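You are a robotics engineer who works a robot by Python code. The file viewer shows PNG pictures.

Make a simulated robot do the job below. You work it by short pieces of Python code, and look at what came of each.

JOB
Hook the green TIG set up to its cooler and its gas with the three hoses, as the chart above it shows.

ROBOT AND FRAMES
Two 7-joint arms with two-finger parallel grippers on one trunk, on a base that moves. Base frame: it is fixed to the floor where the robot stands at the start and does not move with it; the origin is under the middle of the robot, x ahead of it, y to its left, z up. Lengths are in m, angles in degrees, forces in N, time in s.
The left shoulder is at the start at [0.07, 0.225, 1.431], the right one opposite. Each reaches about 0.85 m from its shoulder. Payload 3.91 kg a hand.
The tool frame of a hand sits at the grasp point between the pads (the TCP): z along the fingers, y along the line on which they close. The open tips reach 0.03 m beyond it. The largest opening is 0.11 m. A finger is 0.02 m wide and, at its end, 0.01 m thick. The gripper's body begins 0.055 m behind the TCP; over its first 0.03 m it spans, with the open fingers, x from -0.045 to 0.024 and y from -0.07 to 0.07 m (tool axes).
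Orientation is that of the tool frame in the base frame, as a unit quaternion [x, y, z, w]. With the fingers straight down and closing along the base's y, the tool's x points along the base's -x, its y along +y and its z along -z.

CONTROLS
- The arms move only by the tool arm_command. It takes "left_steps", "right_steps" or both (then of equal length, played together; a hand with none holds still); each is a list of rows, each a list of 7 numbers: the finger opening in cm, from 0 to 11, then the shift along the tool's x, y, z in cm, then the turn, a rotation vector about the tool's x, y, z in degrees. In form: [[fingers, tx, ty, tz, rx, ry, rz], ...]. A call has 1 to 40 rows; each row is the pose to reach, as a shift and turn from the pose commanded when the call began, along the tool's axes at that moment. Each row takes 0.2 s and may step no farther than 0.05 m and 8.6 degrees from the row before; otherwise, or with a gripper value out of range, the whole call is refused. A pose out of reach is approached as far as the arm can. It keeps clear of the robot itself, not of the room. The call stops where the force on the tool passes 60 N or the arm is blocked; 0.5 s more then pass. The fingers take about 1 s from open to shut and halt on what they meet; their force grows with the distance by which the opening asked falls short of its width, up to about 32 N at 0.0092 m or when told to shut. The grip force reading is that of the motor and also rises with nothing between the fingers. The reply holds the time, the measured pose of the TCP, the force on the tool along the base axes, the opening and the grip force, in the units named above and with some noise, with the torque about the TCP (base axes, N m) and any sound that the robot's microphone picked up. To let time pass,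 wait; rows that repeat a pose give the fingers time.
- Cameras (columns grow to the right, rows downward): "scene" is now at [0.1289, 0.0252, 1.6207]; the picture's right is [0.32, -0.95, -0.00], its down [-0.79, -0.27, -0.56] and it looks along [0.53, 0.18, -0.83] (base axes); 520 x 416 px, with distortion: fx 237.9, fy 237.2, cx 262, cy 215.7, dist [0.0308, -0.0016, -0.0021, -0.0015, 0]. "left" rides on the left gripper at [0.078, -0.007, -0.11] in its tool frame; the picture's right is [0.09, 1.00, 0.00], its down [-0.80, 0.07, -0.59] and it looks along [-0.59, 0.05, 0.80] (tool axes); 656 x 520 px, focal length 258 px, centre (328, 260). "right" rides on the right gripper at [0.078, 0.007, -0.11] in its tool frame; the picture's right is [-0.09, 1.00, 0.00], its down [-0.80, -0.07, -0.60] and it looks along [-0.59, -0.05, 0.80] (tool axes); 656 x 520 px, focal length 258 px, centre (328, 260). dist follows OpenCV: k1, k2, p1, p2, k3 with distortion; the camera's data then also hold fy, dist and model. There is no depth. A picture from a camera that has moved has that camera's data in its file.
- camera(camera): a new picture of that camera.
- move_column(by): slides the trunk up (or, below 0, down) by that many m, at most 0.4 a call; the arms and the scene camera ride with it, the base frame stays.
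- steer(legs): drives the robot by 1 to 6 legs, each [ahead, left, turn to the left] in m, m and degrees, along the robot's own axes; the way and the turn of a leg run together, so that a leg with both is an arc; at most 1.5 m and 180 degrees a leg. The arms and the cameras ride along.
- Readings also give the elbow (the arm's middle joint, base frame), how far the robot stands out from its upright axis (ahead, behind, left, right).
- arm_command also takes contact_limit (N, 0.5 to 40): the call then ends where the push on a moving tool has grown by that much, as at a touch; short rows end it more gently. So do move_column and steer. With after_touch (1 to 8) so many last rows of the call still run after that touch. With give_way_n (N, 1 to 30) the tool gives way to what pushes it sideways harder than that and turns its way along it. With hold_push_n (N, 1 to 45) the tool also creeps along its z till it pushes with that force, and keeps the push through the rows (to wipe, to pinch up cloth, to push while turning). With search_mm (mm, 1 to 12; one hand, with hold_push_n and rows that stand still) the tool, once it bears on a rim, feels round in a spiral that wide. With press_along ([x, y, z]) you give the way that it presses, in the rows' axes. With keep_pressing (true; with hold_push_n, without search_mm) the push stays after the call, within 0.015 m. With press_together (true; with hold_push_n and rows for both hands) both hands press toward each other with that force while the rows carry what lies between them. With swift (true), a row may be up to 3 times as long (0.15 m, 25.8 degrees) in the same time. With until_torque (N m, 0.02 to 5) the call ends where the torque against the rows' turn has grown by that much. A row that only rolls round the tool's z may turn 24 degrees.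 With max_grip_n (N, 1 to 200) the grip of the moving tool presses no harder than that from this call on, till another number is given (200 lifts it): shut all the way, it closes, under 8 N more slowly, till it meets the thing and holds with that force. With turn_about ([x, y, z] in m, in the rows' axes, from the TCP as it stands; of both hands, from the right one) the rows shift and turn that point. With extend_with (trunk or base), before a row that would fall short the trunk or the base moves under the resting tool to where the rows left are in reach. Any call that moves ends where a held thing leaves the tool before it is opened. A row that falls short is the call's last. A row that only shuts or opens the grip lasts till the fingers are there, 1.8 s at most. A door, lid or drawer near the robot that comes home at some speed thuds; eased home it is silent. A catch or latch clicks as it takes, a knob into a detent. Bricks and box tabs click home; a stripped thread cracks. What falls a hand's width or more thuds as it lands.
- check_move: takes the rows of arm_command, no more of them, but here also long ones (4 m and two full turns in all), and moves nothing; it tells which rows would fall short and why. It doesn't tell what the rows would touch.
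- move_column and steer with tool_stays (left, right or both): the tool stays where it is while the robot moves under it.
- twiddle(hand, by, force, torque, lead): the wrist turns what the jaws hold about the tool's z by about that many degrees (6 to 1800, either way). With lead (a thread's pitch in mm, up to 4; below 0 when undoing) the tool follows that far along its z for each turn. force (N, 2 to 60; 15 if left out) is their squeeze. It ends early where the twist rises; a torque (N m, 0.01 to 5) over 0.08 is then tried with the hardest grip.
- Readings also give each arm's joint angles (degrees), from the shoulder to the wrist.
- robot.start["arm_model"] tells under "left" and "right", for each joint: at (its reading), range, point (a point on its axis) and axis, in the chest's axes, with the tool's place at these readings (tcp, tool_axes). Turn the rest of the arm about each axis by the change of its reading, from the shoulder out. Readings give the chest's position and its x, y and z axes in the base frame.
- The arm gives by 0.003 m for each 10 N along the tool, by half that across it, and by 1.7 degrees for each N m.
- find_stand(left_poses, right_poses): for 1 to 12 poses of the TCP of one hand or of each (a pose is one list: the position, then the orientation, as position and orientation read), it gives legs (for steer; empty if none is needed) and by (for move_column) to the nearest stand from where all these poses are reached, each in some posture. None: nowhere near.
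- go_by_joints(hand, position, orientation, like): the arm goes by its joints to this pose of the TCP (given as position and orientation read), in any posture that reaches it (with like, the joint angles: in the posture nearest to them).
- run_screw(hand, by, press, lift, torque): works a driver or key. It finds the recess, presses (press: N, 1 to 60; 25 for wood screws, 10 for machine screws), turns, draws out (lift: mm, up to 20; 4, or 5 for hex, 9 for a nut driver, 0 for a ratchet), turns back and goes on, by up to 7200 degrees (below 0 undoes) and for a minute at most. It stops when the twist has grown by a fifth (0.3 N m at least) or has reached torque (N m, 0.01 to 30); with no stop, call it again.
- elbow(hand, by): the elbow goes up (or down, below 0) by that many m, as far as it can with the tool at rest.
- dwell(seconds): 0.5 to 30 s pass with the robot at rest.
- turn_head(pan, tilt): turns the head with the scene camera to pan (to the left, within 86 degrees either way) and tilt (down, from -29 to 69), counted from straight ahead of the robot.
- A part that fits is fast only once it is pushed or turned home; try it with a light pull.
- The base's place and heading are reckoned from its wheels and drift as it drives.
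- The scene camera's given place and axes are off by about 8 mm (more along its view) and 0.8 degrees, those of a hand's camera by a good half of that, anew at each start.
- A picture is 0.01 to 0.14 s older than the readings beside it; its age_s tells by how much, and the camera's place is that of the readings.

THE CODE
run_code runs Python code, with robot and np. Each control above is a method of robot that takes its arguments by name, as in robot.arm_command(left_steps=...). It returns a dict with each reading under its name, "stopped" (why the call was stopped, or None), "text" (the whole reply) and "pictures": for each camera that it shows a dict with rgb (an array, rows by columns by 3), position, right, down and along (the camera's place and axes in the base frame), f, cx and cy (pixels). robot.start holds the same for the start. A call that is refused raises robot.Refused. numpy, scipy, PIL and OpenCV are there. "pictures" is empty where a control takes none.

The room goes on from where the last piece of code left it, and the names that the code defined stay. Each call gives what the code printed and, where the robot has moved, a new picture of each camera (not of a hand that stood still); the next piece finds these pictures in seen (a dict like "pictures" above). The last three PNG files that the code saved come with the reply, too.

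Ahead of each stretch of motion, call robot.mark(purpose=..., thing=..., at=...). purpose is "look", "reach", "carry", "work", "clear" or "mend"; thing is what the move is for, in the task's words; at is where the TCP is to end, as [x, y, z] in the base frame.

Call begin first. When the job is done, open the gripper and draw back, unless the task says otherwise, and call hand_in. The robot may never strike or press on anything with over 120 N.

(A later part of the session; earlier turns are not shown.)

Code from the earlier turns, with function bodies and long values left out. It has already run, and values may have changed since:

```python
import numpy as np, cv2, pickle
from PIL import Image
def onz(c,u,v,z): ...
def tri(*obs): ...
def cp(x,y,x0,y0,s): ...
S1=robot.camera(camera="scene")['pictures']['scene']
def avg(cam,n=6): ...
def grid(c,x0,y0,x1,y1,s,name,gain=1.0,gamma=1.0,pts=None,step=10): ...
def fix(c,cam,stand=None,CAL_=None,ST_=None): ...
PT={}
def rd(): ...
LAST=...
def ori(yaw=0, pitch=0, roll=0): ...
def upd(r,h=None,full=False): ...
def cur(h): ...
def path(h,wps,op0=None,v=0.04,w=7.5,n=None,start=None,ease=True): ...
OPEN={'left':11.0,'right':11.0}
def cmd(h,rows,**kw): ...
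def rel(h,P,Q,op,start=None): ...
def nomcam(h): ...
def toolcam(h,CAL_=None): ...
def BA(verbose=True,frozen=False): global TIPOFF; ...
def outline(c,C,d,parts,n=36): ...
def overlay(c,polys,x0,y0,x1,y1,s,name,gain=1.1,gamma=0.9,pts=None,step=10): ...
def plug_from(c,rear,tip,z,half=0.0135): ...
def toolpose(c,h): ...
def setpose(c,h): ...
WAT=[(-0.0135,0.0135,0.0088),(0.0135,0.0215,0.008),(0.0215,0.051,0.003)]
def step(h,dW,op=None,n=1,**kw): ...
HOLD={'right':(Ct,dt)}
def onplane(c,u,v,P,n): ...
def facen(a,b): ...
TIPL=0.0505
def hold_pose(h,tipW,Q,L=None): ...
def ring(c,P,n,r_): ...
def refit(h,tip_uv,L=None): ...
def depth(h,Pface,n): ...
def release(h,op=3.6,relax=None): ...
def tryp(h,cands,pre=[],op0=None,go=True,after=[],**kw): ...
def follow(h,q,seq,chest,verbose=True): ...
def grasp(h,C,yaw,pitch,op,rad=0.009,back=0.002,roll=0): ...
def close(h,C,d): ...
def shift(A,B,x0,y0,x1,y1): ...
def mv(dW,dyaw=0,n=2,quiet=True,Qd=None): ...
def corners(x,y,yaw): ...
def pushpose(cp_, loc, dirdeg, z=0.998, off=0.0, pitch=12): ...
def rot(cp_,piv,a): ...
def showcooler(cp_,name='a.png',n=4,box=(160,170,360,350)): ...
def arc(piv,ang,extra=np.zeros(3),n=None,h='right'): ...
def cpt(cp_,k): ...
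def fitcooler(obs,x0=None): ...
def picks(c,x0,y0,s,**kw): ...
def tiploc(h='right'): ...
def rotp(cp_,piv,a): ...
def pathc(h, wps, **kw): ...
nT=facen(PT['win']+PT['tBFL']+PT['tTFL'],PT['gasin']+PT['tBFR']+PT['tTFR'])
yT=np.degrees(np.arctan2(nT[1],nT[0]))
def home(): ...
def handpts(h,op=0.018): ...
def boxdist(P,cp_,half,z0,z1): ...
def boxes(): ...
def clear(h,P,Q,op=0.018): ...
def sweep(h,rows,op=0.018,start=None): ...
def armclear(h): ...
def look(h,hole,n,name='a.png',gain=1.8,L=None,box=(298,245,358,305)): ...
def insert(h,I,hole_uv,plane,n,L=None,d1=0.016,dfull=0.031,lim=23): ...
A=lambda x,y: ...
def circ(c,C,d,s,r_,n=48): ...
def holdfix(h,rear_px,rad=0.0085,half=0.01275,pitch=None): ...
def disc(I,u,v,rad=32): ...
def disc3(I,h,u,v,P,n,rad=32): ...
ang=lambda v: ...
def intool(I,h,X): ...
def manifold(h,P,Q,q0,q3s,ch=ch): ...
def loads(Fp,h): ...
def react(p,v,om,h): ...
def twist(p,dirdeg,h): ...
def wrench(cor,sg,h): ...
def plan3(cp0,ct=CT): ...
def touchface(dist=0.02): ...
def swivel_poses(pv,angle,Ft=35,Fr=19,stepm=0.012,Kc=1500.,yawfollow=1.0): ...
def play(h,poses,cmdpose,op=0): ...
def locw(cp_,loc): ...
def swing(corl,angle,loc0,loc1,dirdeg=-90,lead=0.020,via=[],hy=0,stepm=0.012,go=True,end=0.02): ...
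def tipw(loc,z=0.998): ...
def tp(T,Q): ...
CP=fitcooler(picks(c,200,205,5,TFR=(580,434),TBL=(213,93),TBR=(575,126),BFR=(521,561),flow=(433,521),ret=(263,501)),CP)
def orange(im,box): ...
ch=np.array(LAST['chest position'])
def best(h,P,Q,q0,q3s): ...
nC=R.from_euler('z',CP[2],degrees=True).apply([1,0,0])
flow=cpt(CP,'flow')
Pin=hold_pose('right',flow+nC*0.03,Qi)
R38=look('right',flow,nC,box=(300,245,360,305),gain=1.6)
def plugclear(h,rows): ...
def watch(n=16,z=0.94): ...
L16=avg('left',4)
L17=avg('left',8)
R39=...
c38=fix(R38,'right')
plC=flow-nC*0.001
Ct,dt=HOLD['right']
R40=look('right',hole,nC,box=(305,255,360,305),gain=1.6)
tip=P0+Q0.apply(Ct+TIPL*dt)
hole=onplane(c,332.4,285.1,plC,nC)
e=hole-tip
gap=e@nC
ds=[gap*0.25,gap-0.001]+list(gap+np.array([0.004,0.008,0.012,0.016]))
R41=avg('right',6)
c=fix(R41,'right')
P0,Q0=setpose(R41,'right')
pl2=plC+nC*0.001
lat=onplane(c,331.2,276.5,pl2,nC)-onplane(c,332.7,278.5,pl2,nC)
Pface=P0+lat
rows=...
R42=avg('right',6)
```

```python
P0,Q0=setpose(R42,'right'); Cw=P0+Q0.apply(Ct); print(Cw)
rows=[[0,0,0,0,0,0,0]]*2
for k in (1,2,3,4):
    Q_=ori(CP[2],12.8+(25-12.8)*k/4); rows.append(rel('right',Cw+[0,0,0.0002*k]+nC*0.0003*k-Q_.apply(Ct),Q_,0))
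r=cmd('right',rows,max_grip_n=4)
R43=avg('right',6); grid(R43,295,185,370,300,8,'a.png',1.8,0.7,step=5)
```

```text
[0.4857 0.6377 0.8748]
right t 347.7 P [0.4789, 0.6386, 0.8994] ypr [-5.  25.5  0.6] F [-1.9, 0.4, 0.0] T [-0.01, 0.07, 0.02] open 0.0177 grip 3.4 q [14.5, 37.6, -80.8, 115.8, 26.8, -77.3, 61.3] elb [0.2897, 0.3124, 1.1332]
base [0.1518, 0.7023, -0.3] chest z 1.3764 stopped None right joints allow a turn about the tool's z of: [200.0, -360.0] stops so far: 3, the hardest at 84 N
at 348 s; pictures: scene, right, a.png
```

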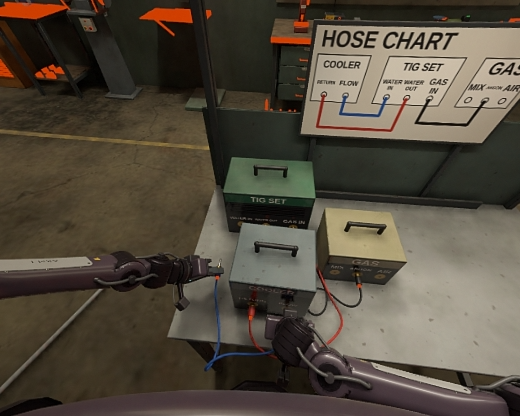

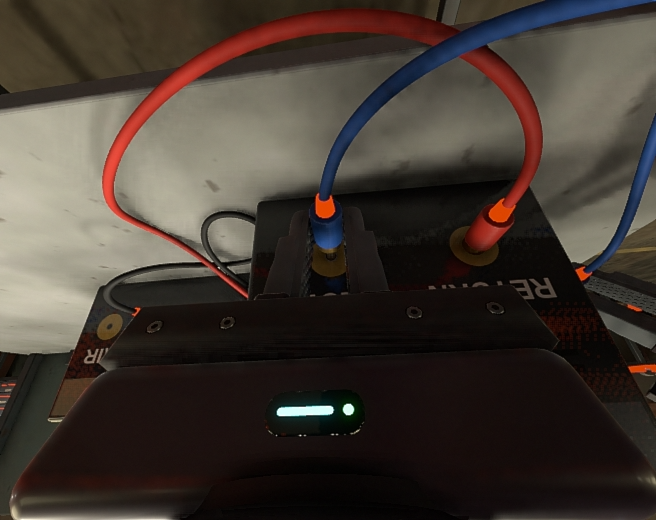

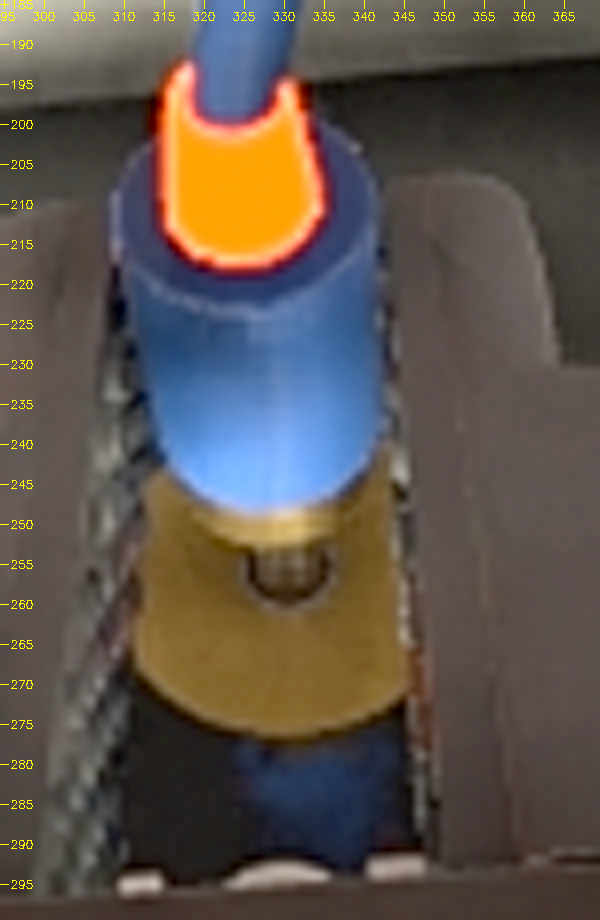

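```python
Pa_=np.array(LAST['right_position'])
r=step('right',nC*0.007,op=0,n=2,max_grip_n=8)
r=cmd('right',[[0,0,0,0,0,0,0]],max_grip_n=200)
dp=0.0113+(np.array(LAST['right_position'])-Pa_)@nC; print('depth',dp)
rest=0.030+0.009-dp
r=step('right',nC*rest,op=0,n=int(np.ceil(rest/0.0022)),contact_limit=23); print('depth',0.0113+(np.array(LAST['right_position'])-Pa_)@nC,clear('right',*cur('right')))
R44=avg('right',6); grid(R44,295,185,370,300,8,'a.png',1.8,0.7,step=5)
```

```text
right t 348.6 P [0.4838, 0.6378, 0.9017] ypr [-5.1 25.5  0.1] F [-2.5, -0.7, 0.6] T [-0.04, 0.0, -0.07] open 0.0172 grip 8.6 q [13.8, 36.9, -79.0, 115.1, 25.9, -77.6, 60.5] elb [0.2855, 0.3121, 1.133]
base [0.1518, 0.7023, -0.3] chest z 1.3758 stopped None right joints allow a turn about the tool's z of: [200.0, -360.0] stops so far: 3, the hardest at 84 N
right t 349.3 P [0.484, 0.6377, 0.9016] ypr [-5.  25.8  0.2] F [-1.8, 1.2, -2.1] T [0.04, 0.15, 0.03] open 0.0167 grip 31.8 q [14.4, 37.1, -79.8, 115.2, 26.3, -77.5, 60.7] elb [0.291, 0.3123, 1.1327]
base [0.1518, 0.7023, -0.3] chest z 1.3757 stopped None right joints allow a turn about the tool's z of: [200.0, -360.0] stops so far: 3, the hardest at 84 N
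depth 0.016459024257187142
right t 351.7 P [0.4978, 0.6354, 0.9015] ypr [-4.9 25.3  0. ] F [-17.5, -1.1, 2.9] T [0.0, 0.17, -0.05] open 0.0167 grip 32.4 q [10.0, 35.1, -71.7, 113.6, 21.9, -76.9, 58.1] elb [0.2764, 0.3212, 1.125]
base [0.1517, 0.7023, -0.4] chest z 1.3762 stopped None right joints allow a turn about the tool's z of: [180.0, -360.0] heard: snap stops so far: 3, the hardest at 84 N
depth 0.030406947938382625 {'cooler': 5, 'chandle': 106, 'tig': 302, 'gas': 152, 'ghandle': 249, 'table': 50}
at 352 s; pictures: scene, right, a.png
```

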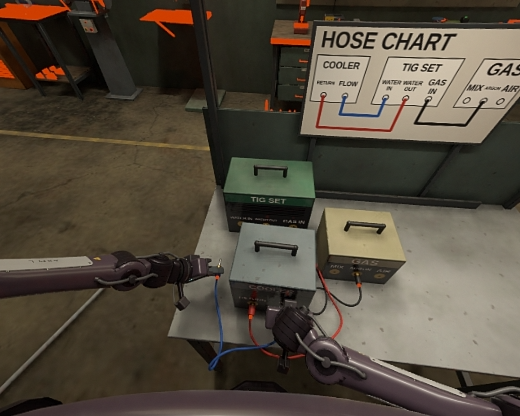

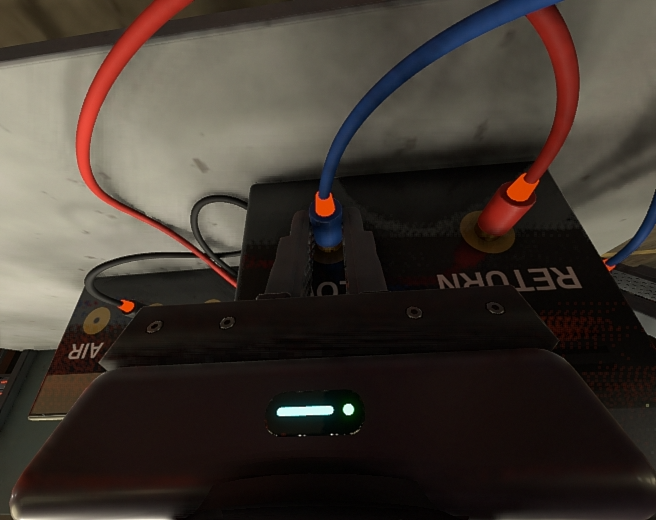

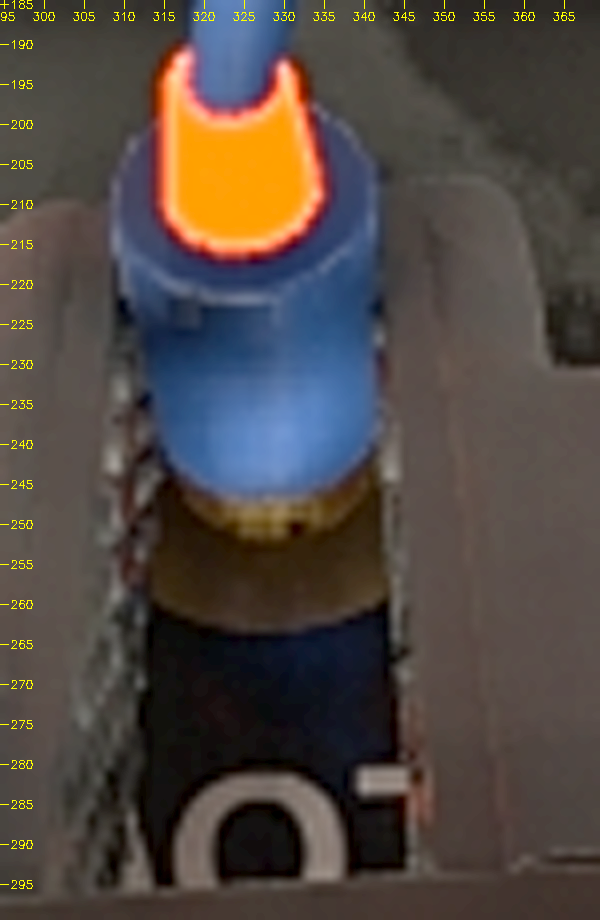

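```python
r=step('right',-nC*0.0115,op=0,n=3); print('depth',0.0113+(np.array(LAST['right_position'])-Pa_)@nC)
Ct,dt=HOLD['left']; HOLD['left']=(Ct+np.array([0.001,0,0.0007]),dt); pitL=refit('left',(325.2,273.6)); Ct,dt=HOLD['left']; c=toolcam('left')
L21=avg('left',8); overlay(dict(c,rgb=L21['rgb']),outline(c,Ct,dt,WAT),295,190,365,290,9,'a.png',3.4,0.8,step=5)
for ro in (-40,-50,-60):
    Qw=ori(yT,pitL+0.5,ro); print(ro,[ (clear('left',hold_pose('left',PT['win']+nT*s_,Qw),Qw)) for s_ in (-0.03,0.031)])
```

```text
right t 352.8 P [0.4976, 0.6353, 0.9012] ypr [-4.9 25.8  0.3] F [0.0, 1.0, -0.5] T [0.06, 0.01, 0.0] open 0.0167 grip 32.3 q [11.4, 36.1, -74.3, 114.2, 23.7, -76.6, 58.9] elb [0.2776, 0.3197, 1.1303]
base [0.1521, 0.7023, -0.3] chest z 1.3749 stopped None right joints allow a turn about the tool's z of: [190.0, -360.0] stops so far: 3, the hardest at 84 N
depth 0.030216422276352906
turned [-0.0198  0.1074] grip pitch 22.45119693788821
-40 [{'cooler': 12, 'chandle': 98, 'tig': 68, 'gas': 264, 'ghandle': 330, 'table': 39}, {'cooler': 36, 'chandle': 126, 'tig': 7, 'gas': 265, 'ghandle': 330, 'table': 39}]
-50 [{'cooler': 15, 'chandle': 111, 'tig': 68, 'gas': 266, 'ghandle': 330, 'table': 38}, {'cooler': 45, 'chandle': 140, 'tig': 7, 'gas': 267, 'ghandle': 333, 'table': 38}]
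-60 [{'cooler': 18, 'chandle': 123, 'tig': 68, 'gas': 268, 'ghandle': 331, 'table': 36}, {'cooler': 57, 'chandle': 153, 'tig': 7, 'gas': 269, 'ghandle': 334, 'table': 36}]
at 353 s; pictures: scene, a.png
```

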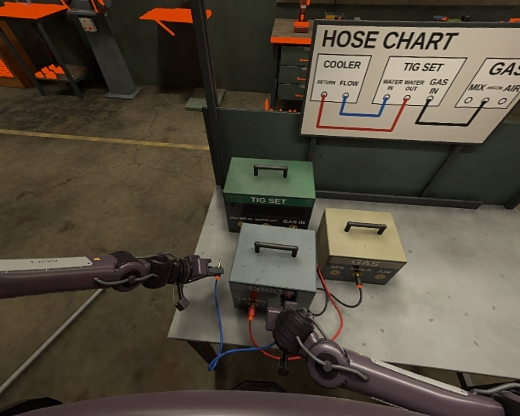

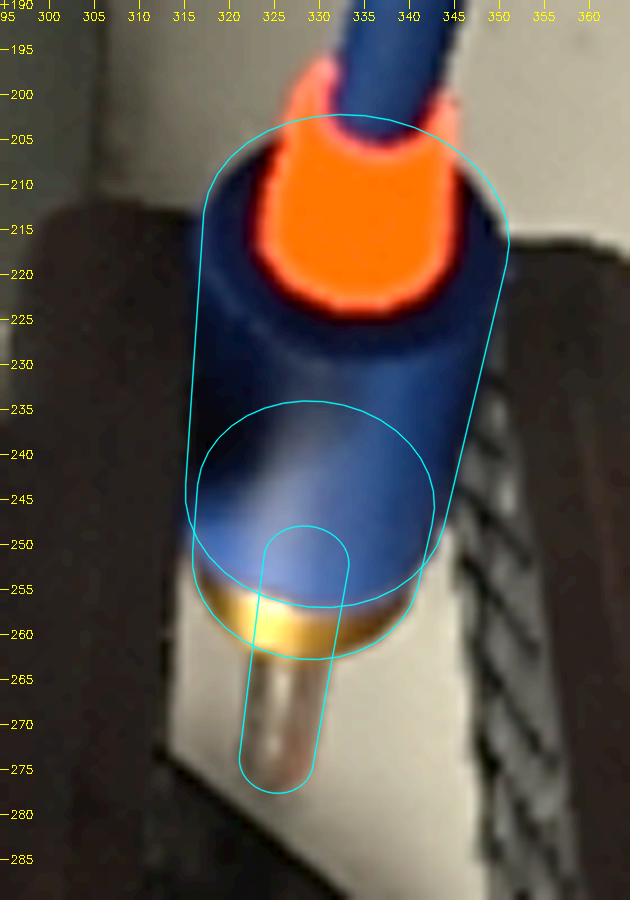

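```python
r=step('right',-nC*0.0025,op=0,n=1); dp=0.0113+(np.array(LAST['right_position'])-Pa_)@nC; print('depth',dp)
Qw=ori(yT,pitL+0.7,-48); Pw0=hold_pose('left',PT['win']-nT*0.027,Qw); Pw=hold_pose('left',PT['win']+nT*0.03,Qw)
P0,Q0=cur('right')
rr=release('right',3.4,relax=nC*0.002)+path('right',[(P0+[-0.012,-0.004,0.04],Q0,3.4),([0.49,0.54,1.0],ori(-5,24),3.4),([0.54,0.36,1.08],ori(-5,26),3.4)],op0=3.4,v=0.035)
wl=[([0.69,0.828,0.893],ori(yT-2,pitL,-46),0),(Pw0,Qw,0)]
rl=path('left',wl,op0=0,n=len(rr)-4); rl=[[0]*7]*4+rl
print(len(rr),sweep('right',rr,0.034),sweep('left',rl),plugclear('left',rl))
t=robot.check_move(left_steps=rl+[rel('left',Pw+nT*0.014,Qw,0)],right_steps=rr+[rr[-1]])['text']; print(t)
follow('left',np.array(LAST['left_joint angles']),[(Pw0,Qw),(Pw,Qw)],ch);
```

```text
right t 353.2 P [0.4975, 0.6354, 0.901] ypr [-5.1 26.1  0.4] F [5.6, 0.1, -0.2] T [0.03, -0.08, 0.06] open 0.0167 grip 31.5 q [12.5, 36.4, -75.9, 114.3, 24.7, -76.6, 59.4] elb [0.2836, 0.3149, 1.1296]
base [0.152, 0.7023, -0.3] chest z 1.3754 stopped None right joints allow a turn about the tool's z of: [190.0, -360.0] stops so far: 3, the hardest at 84 N
depth 0.030108089015971548
14 {'cooler': 3, 'chandle': 97, 'tig': 298, 'gas': 109, 'ghandle': 167, 'table': 49} {'cooler': 6, 'chandle': 100, 'tig': 65, 'gas': 265, 'ghandle': 330, 'table': 37} {'cooler': 23, 'chandle': 169, 'tig': 26, 'gas': 285, 'ghandle': 351}
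every row is in reach
0.1 [ 49.  36. -82.  63. -22.  17. 116.] elbow [0.42 1.09 1.21]
0.0 [ 53.  23. -77.  40. -30.  25. 108.] elbow [0.45 1.03 1.21]
at 353 s; pictures: scene
```

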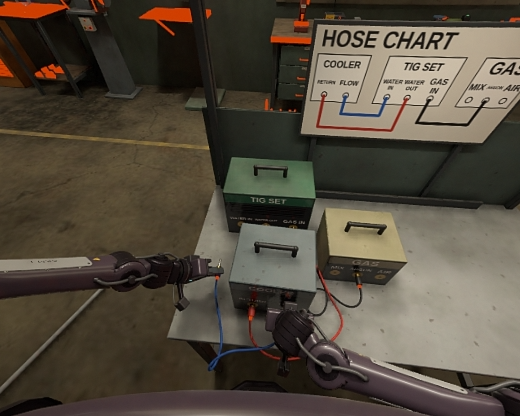

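```python
Pw0=hold_pose('left',PT['win']-nT*0.022+[0,0.002,0],Qw)
wl=[([0.705,0.842,0.893],ori(yT-1,pitL,-47),0),(Pw0,Qw,0)]
rl=[[0]*7]*3+path('left',wl,op0=0,n=len(rr)-3); print(sweep('left',rl),plugclear('left',rl))
t=robot.check_move(left_steps=rl,right_steps=rr)['text']; print(t)
if 'every' in t:
    robot.mark(purpose='carry',thing='blue hose to WATER IN',at=[float(x) for x in Pw])
    r=robot.arm_command(left_steps=rl,right_steps=rr); OPEN['right']=3.4; upd(r)
    L22=look('left',PT['win'],nT,box=(295,250,355,312),gain=3.4)
    S30=avg('scene',3); grid(S30,180,200,380,380,5,'b.png',1.3,0.8,step=20)
```

```text
{'cooler': 17, 'chandle': 113, 'tig': 60, 'gas': 267, 'ghandle': 332, 'table': 37} {'cooler': 26, 'chandle': 179, 'tig': 21, 'gas': 287, 'ghandle': 353}
every row is in reach
left t 356.7 P [0.7475, 0.8179, 0.8965] ypr [ -2.2  23.  -47.9] F [0.7, -0.9, 0.2] T [0.01, 0.03, -0.04] open 0.0166 grip 32.0 q [62.5, 36.6, -108.6, 65.3, -3.7, 20.2, 134.4] elb [0.4459, 1.0928, 1.2573]
right t 356.7 P [0.5365, 0.3604, 1.0761] ypr [-4.6 25.6  0.1] F [0.6, 0.2, -0.2] T [0.01, 0.0, -0.02] open 0.0335 grip 0.0 q [-12.8, -8.5, 18.8, 136.7, 26.7, -98.0, -42.2] elb [0.1792, 0.5172, 1.0831]
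base [0.1518, 0.7023, -0.3] chest z 1.377 stopped None left joints allow a turn about the tool's z of: [330.0, -140.0] right joints allow a turn about the tool's z of: [10.0, -10.0] stops so far: 3, the hardest at 84 N
P [0.7471 0.8178 0.8969] [ -2.2  23.2 -48. ] tip [0.8049 0.799  0.8821] hole-tip [ 0.0237 -0.0044 -0.0031] hole px [323.3714 282.0312] tip px [325.2 273.6]
at 357 s; pictures: scene, right, left, a.png, b.png
```

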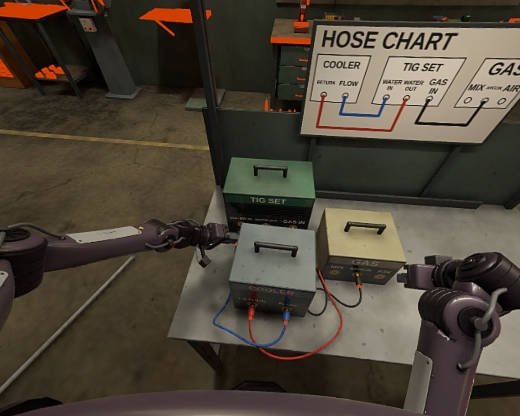

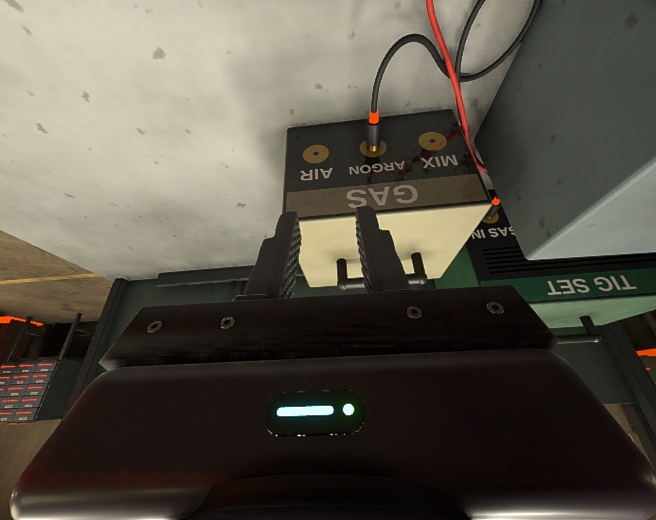

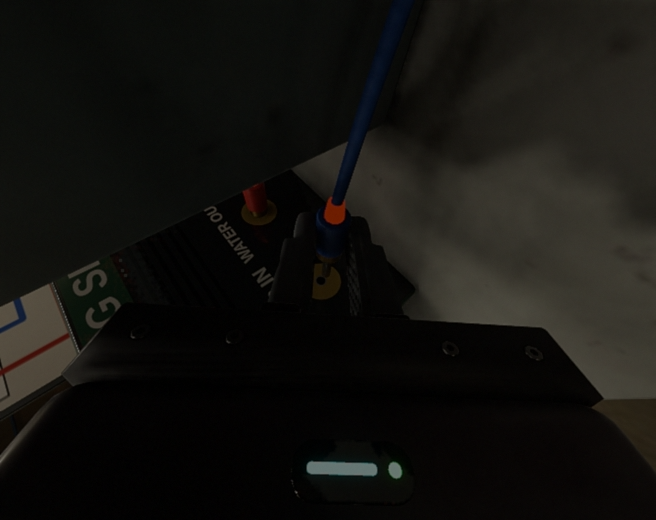

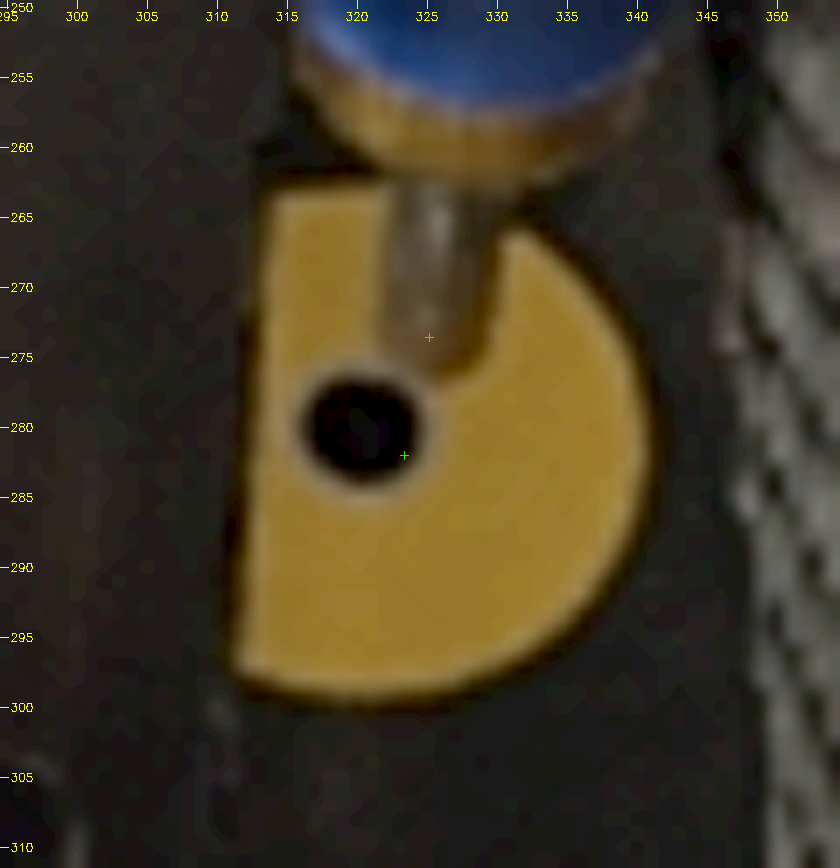

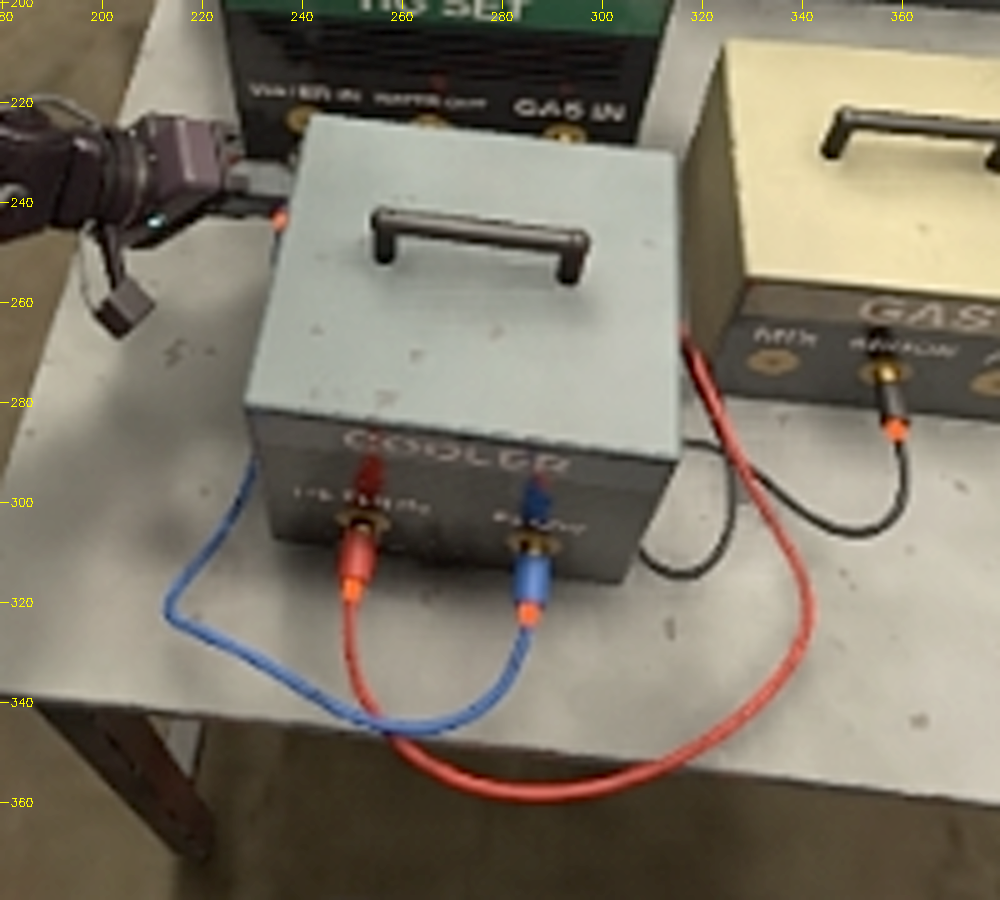

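```python
c=fix(L22,'left'); grid(L22,235,185,285,235,16,'b.png',3.4,0.7,step=5)
pts_=disc(L22,259,212,26)
c17=fix(L17,'left'); print('tri',tri((c,320.3,280.2),(c17,187.7,297.7),(fix(L16,'left'),226.3,293.8)))
for off in (0.002,0,-0.002,-0.004):
    pl=PT['win']+nT*off; g_=onplane(c,320.3,280.2,pl,nT)
    print(off,g_,'r %.4f %.4f'%(np.linalg.norm(g_-onplane(c,340.8,281.5,pl,nT)),np.linalg.norm(g_-onplane(c,320.5,299.4,pl,nT))),'sp %.4f'%np.linalg.norm(g_-onplane(c,259,212,pl,nT)))
```

```text
tri (array([0.826 , 0.7928, 0.8809]), array([0.0001, 0.0004, 0.0003]))
0.002 [0.8305 0.791  0.8792] r 0.0170 0.0169 sp 0.0912
0 [0.8285 0.7917 0.8799] r 0.0169 0.0167 sp 0.0903
-0.002 [0.8265 0.7925 0.8806] r 0.0167 0.0165 sp 0.0893
-0.004 [0.8245 0.7933 0.8813] r 0.0165 0.0164 sp 0.0884
at 357 s; pictures: b.png
```

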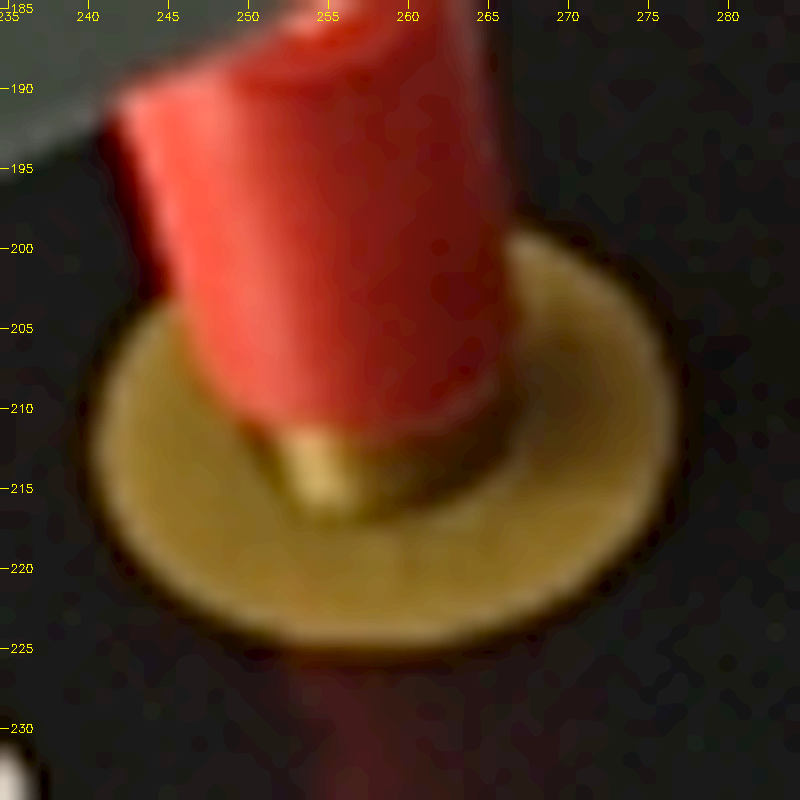

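```python
plT=PT['win']-nT*0.002; hole=onplane(c,320.3,280.2,plT,nT); P0,Q0=setpose(L22,'left'); Ct,dt=HOLD['left']; tip=P0+Q0.apply(Ct+TIPL*dt); dW=hole-nT*0.0045-tip; print(dW,clear('left',P0+dW,Q0))
step('left',dW,op=0,n=3)
L23=look('left',hole,nT,box=(300,248,352,300),gain=3.4)
```

```text
[ 0.0172 -0.0063 -0.0015] {'cooler': 25, 'chandle': 120, 'tig': 44, 'gas': 263, 'ghandle': 327, 'table': 39}
left t 357.6 P [0.7657, 0.8096, 0.8954] ypr [ -2.1  23.1 -47.8] F [0.0, -0.2, 0.0] T [0.03, 0.0, -0.01] open 0.0166 grip 31.9 q [62.3, 33.1, -107.7, 60.2, -4.8, 22.0, 134.8] elb [0.4563, 1.0765, 1.2503]
base [0.1518, 0.7023, -0.3] chest z 1.3774 stopped None left joints allow a turn about the tool's z of: [340.0, -150.0] stops so far: 3, the hardest at 84 N
P [0.7656 0.81   0.8958] [ -2.1  23.1 -47.8] tip [0.8234 0.7912 0.8807] hole-tip [ 0.0032  0.0014 -0.0002] hole px [326.348  276.8477] tip px [325.2 273.6]
at 358 s; pictures: scene, left, a.png
```

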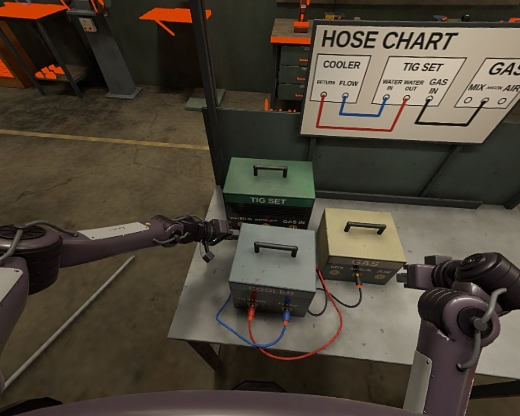

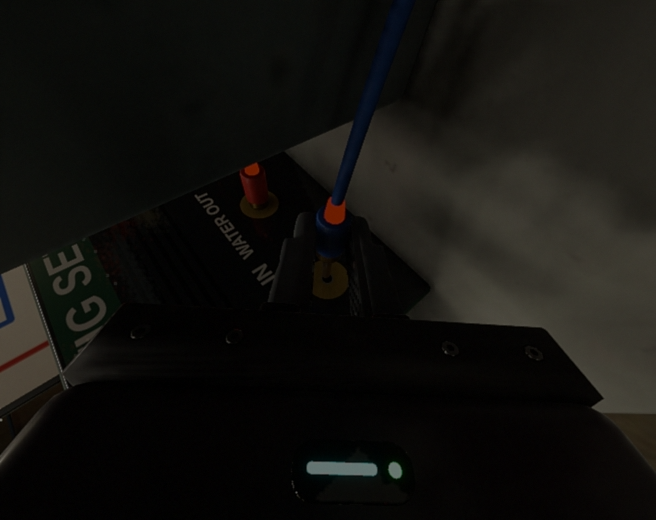

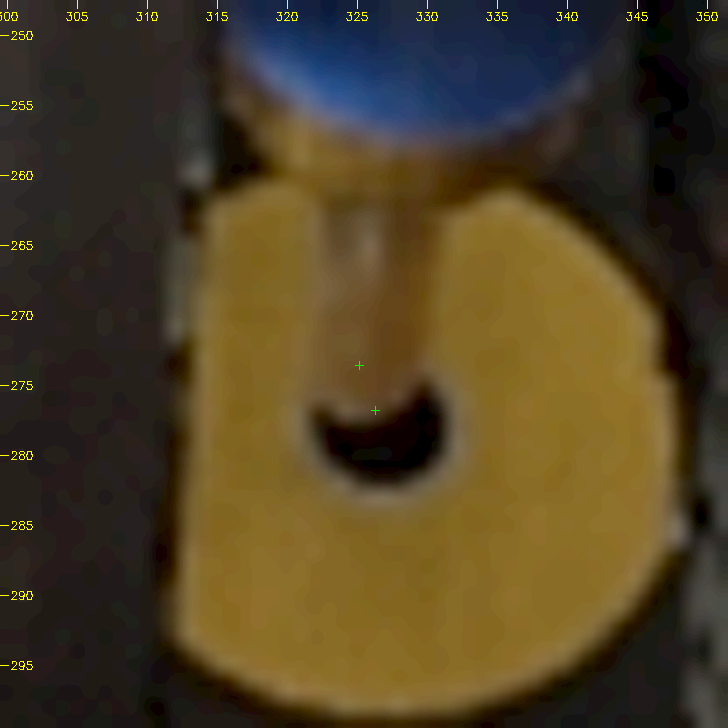

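```python
robot.mark(purpose='work',thing='blue hose into WATER IN',at=[float(x) for x in Pw])
Pface,r=insert('left',L23,(326.6,278.0),PT['win']+nT*0.0,nT,dfull=0.030,lim=23)
L24=avg('left',8); grid(L24,295,190,370,305,8,'a.png',3.4,0.7,step=5)
```

```text
gap 0.0051 lat [ 0.0001  0.0016 -0.0005]
left t 359.3 P [0.7857, 0.8104, 0.893] ypr [ -2.5  23.4 -47.8] F [-3.2, 2.5, 2.4] T [0.04, -0.08, 0.02] open 0.0166 grip 31.3 q [62.0, 29.1, -106.8, 52.7, -5.7, 25.6, 134.8] elb [0.4615, 1.0572, 1.2449]
base [0.1517, 0.7023, -0.3] chest z 1.3771 stopped None left joints allow a turn about the tool's z of: [340.0, -160.0] stops so far: 3, the hardest at 84 N
depth 0.0149
left t 362.0 P [0.8003, 0.8104, 0.8946] ypr [ -2.3  22.4 -48.2] F [-22.9, 4.8, 5.3] T [-0.04, 0.08, -0.16] open 0.0166 grip 31.8 q [61.7, 24.0, -106.3, 43.3, -7.5, 31.0, 134.9] elb [0.4675, 1.033, 1.2368]
base [0.1516, 0.7023, -0.3] chest z 1.3768 stopped None left joints allow a turn about the tool's z of: [340.0, -130.0] heard: snap stops so far: 3, the hardest at 84 N
depth 0.0295
at 362 s; pictures: scene, left, a.png
```

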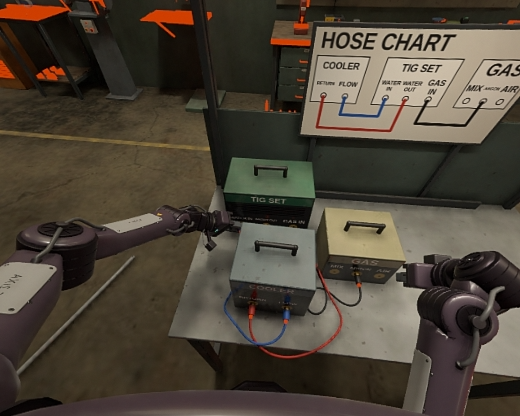

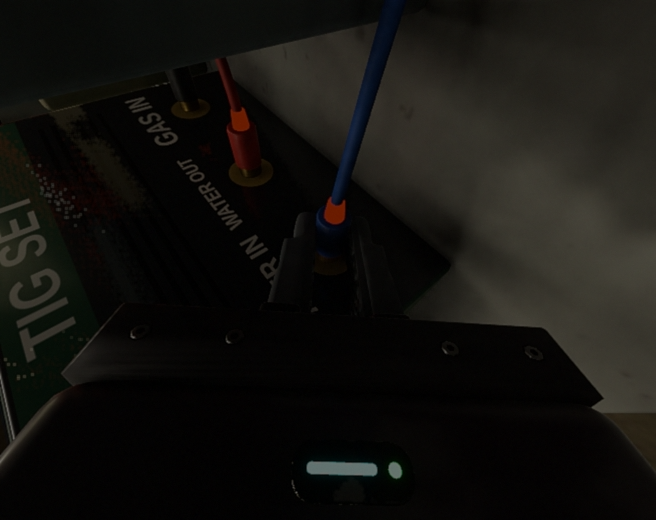

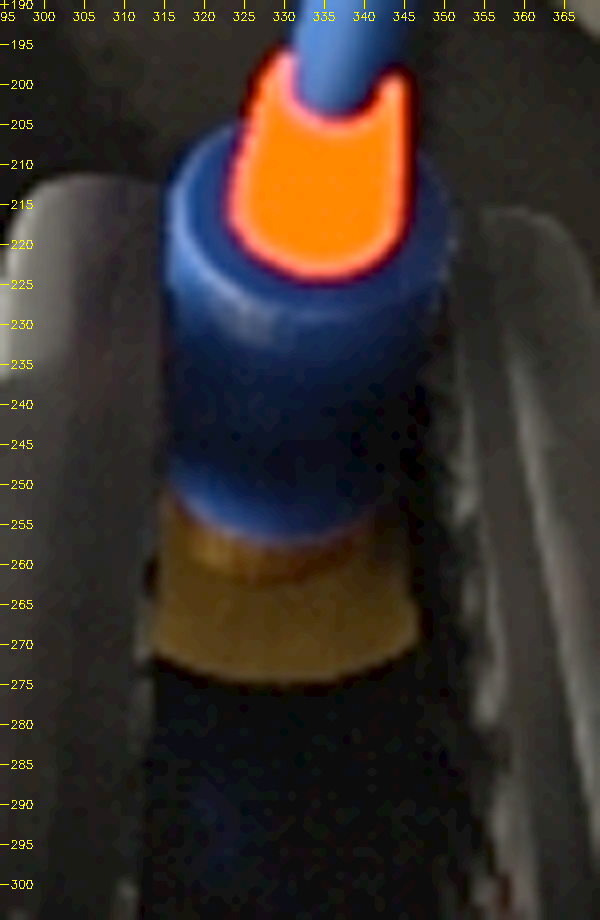

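```python
r=step('left',-nT*0.0128+np.array([0,0.0008,0.001]),op=0,n=3); print('depth',depth('left',Pface,nT))
```

```text
left t 362.9 P [0.8, 0.8099, 0.8945] ypr [ -2.1  22.9 -47.9] F [0.9, 2.0, -2.6] T [0.09, 0.13, -0.04] open 0.0166 grip 32.3 q [61.9, 26.6, -105.8, 48.0, -7.4, 27.8, 134.4] elb [0.4686, 1.0442, 1.2447]
base [0.1522, 0.7023, -0.4] chest z 1.3771 stopped None left joints allow a turn about the tool's z of: [340.0, -170.0] stops so far: 3, the hardest at 84 N
depth 0.02923670787394278
at 363 s; pictures: scene, right
```

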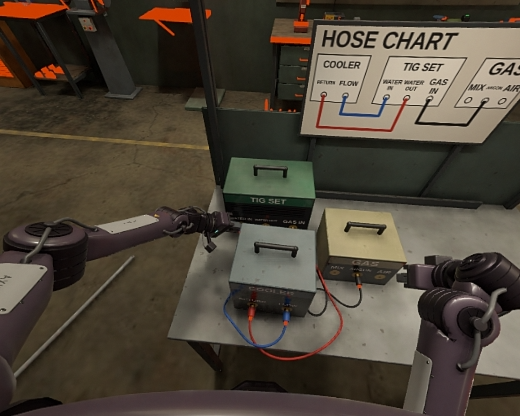

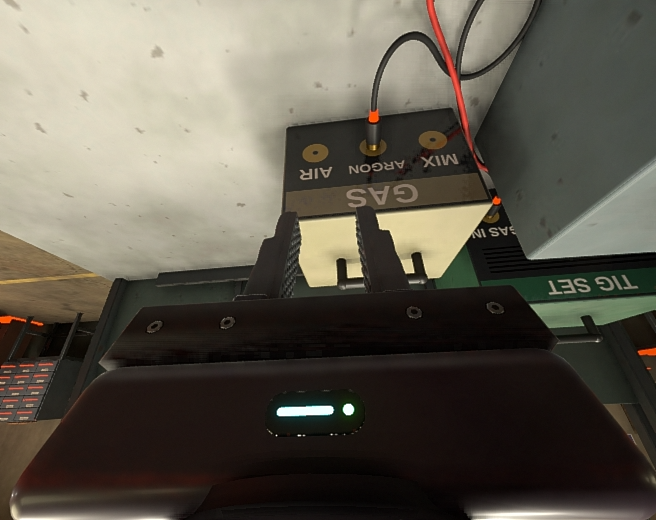

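```python
r=step('left',-nT*0.002,op=0,n=1); dp=depth('left',Pface,nT); print('depth',dp)
if dp>0.028 and r['left_wrist_force'][0]>2.5:
    P0,Q0=cur('left'); zt=Q0.apply([0,0,1])
    w=[(P0-zt*0.045-nT*0.004,Q0,3.4),([0.72,0.93,1.0],ori(-35,26,-30),3.4),([0.66,1.0,1.08],ori(-55,28,-10),3.4)]
    print(sweep('left',path('left',w,op0=3.4,v=0.035),0.034))
    robot.mark(purpose='clear',thing='blue hose',at=[0.66,1.0,1.08])
    tryp('left',[w],pre=release('left',3.4,relax=nT*0.002),op0=3.4,v=0.035)
    L25=avg('left',10); S31=avg('scene',10)
    grid(L25,100,0,560,310,3,'a.png',3.2,0.8,step=20); grid(S31,190,145,420,375,5,'b.png',1.3,0.8,step=20)
```

```text
left t 363.4 P [0.8003, 0.8089, 0.8943] ypr [ -1.7  22.8 -47.8] F [4.8, 0.3, -3.8] T [0.06, 0.12, 0.01] open 0.0166 grip 32.0 q [63.0, 26.9, -108.8, 49.2, -4.6, 27.3, 137.1] elb [0.468, 1.0453, 1.2458]
base [0.152, 0.7023, -0.4] chest z 1.3758 stopped None left joints allow a turn about the tool's z of: [340.0, -170.0] stops so far: 3, the hardest at 84 N
depth 0.02957545377415018
{'cooler': 43, 'chandle': 136, 'tig': 17, 'gas': 270, 'ghandle': 331, 'table': 44}
0 13 every row is in reach
left t 367.2 P [0.6578, 1.0033, 1.0783] ypr [-55.6  28.4  -9.9] F [0.3, 0.3, 0.1] T [0.03, 0.03, 0.02] open 0.0344 grip 0.2 q [106.2, 69.3, -122.4, 97.1, -49.9, 24.2, 69.3] elb [0.345, 1.2042, 1.3989]
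base [0.1518, 0.7023, -0.3] chest z 1.3758 stopped None left joints allow a turn about the tool's z of: [240.0, -100.0] stops so far: 3, the hardest at 84 N
at 367 s; pictures: scene, left, a.png, b.png
```

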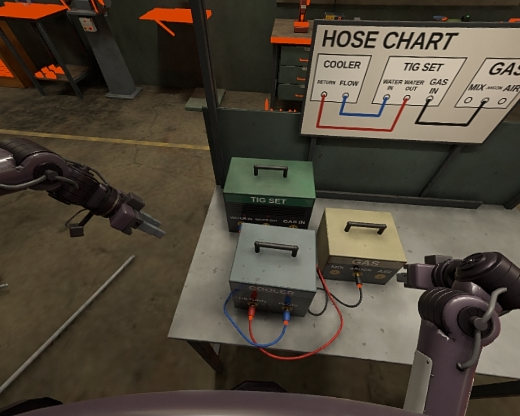

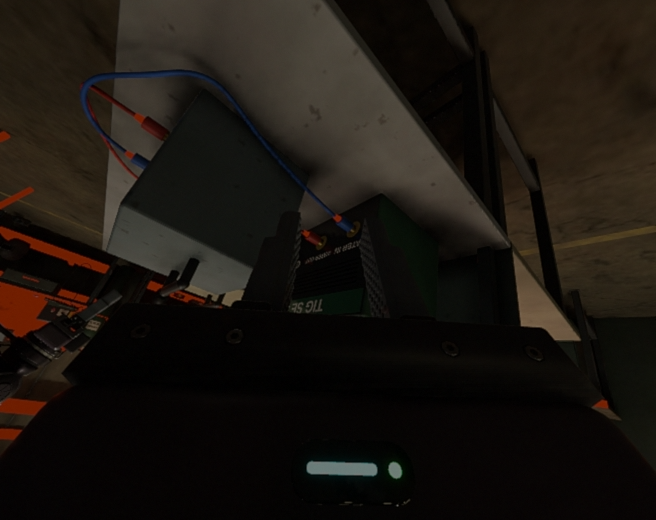

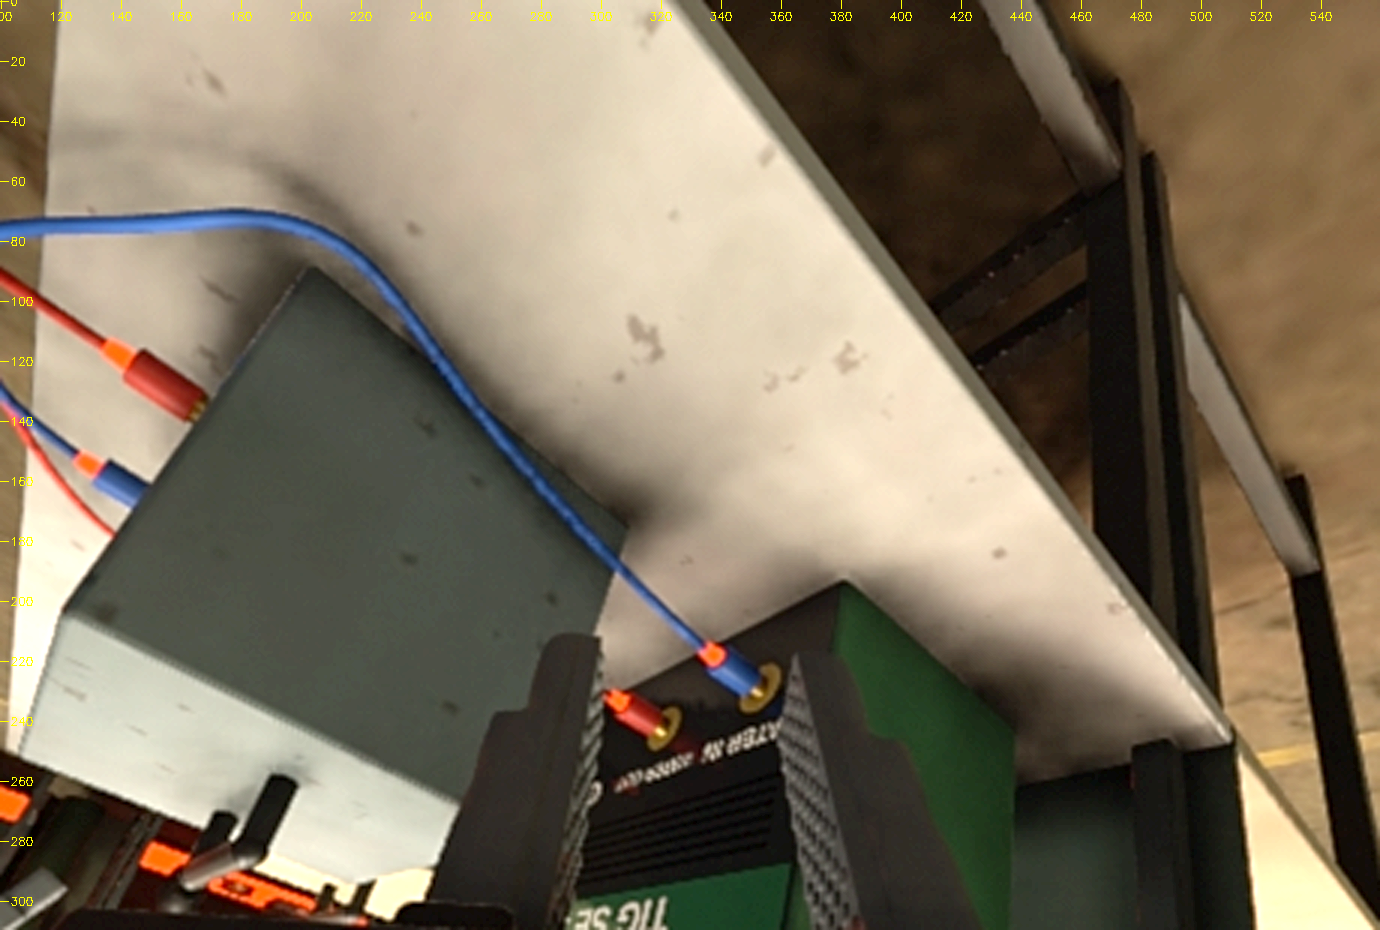

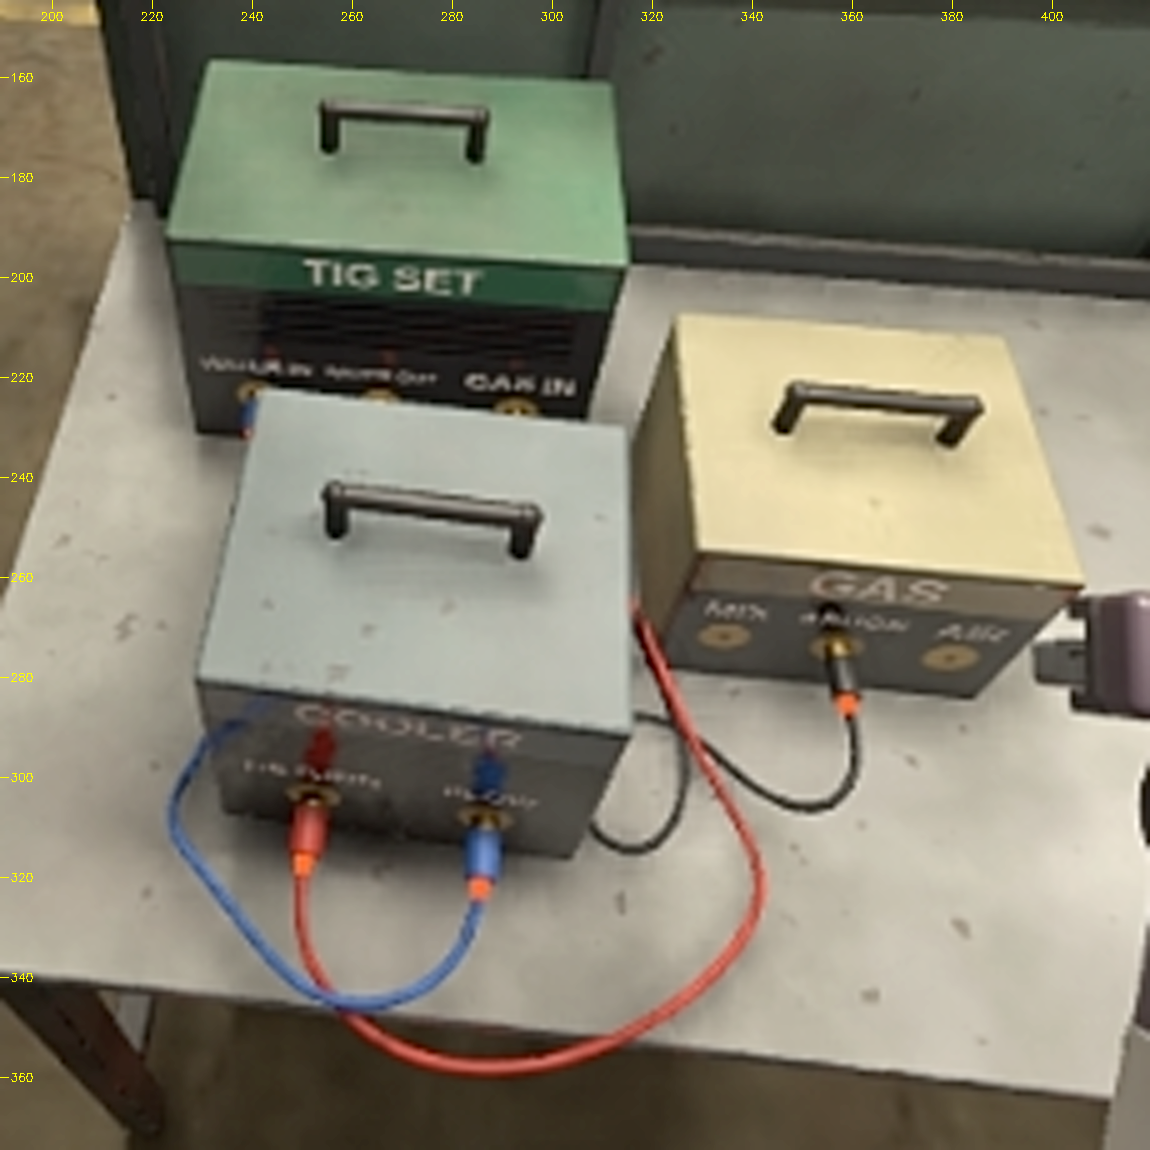

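```python
c=fix(S31,'scene'); pk=lambda x,y:cp(x,y,190,145,5)
obs=picks(c,190,145,5,TFL=(197,680),TFR=(632,733),TBL=(260,392),TBR=(627,428),BFR=(573,857),BFL=(222,812),flow=(486,819),ret=(313,796))
CPf=fitcooler(obs,CP)
refs={'gTFL':(696,550),'gTFR':(1083,586),'gTBL':(677,316),'gTBR':(1001,337),'tTFR':(627,266),'tTBR':(611,83),'tTFL':(166,237),'mix':(724,636),'air':(950,657)}
off=np.array([PT[k]-onz(c,*pk(*v),PT[k][2]) for k,v in refs.items()]); print('map offset',off.mean(0),off.std(0))
hm=home(); d_=np.array(CPf[:2])+off.mean(0)[:2]-hm[:2]; print('cooler from start',d_,np.linalg.norm(d_),CPf[2]-hm[2])
print({k:PT[k].round(3).tolist() for k in PT if k[0]=='c'})
R45=avg('right',10); grid(R45,340,0,600,270,4,'a.png',1.4,0.8,step=20)
grid(L24,140,40,300,200,6,'b.png',3.4,0.7,step=20)
c1_=fix(S1,'scene'); print(c1_['position']); Image.fromarray(S1['rgb'].astype(np.uint8)).resize((1040,832),Image.LANCZOS).save('c.png')
```

```text
cooler [ 0.6218  0.6753 -4.9841] res [-0.7 -0.2  0.3  0.   0.  -0.6 -0.3 -0.2  0.   0.8  0.2  0.6  0.1 -0.5
  0.5 -0.3] {'FR': [0.519, 0.575], 'FL': [0.538, 0.792], 'BL': [0.724, 0.776], 'BR': [0.705, 0.559]}
map offset [0.0038 0.0013 0.    ] [0.0011 0.0015 0.    ]
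cooler from start [-0.0317  0.0171] 0.03603465427603539 0.5395126992888306
{'cBFL': [0.575, 0.776, 0.823], 'cBFR': [0.555, 0.561, 0.822], 'cTBR': [0.738, 0.542, 1.021], 'cTFL': [0.575, 0.776, 1.018], 'cTFR': [0.554, 0.561, 1.018], 'cTBL': [0.761, 0.759, 1.02]}
[0.1394 0.0315 1.664 ]
at 367 s; pictures: a.png, b.png, c.png
```

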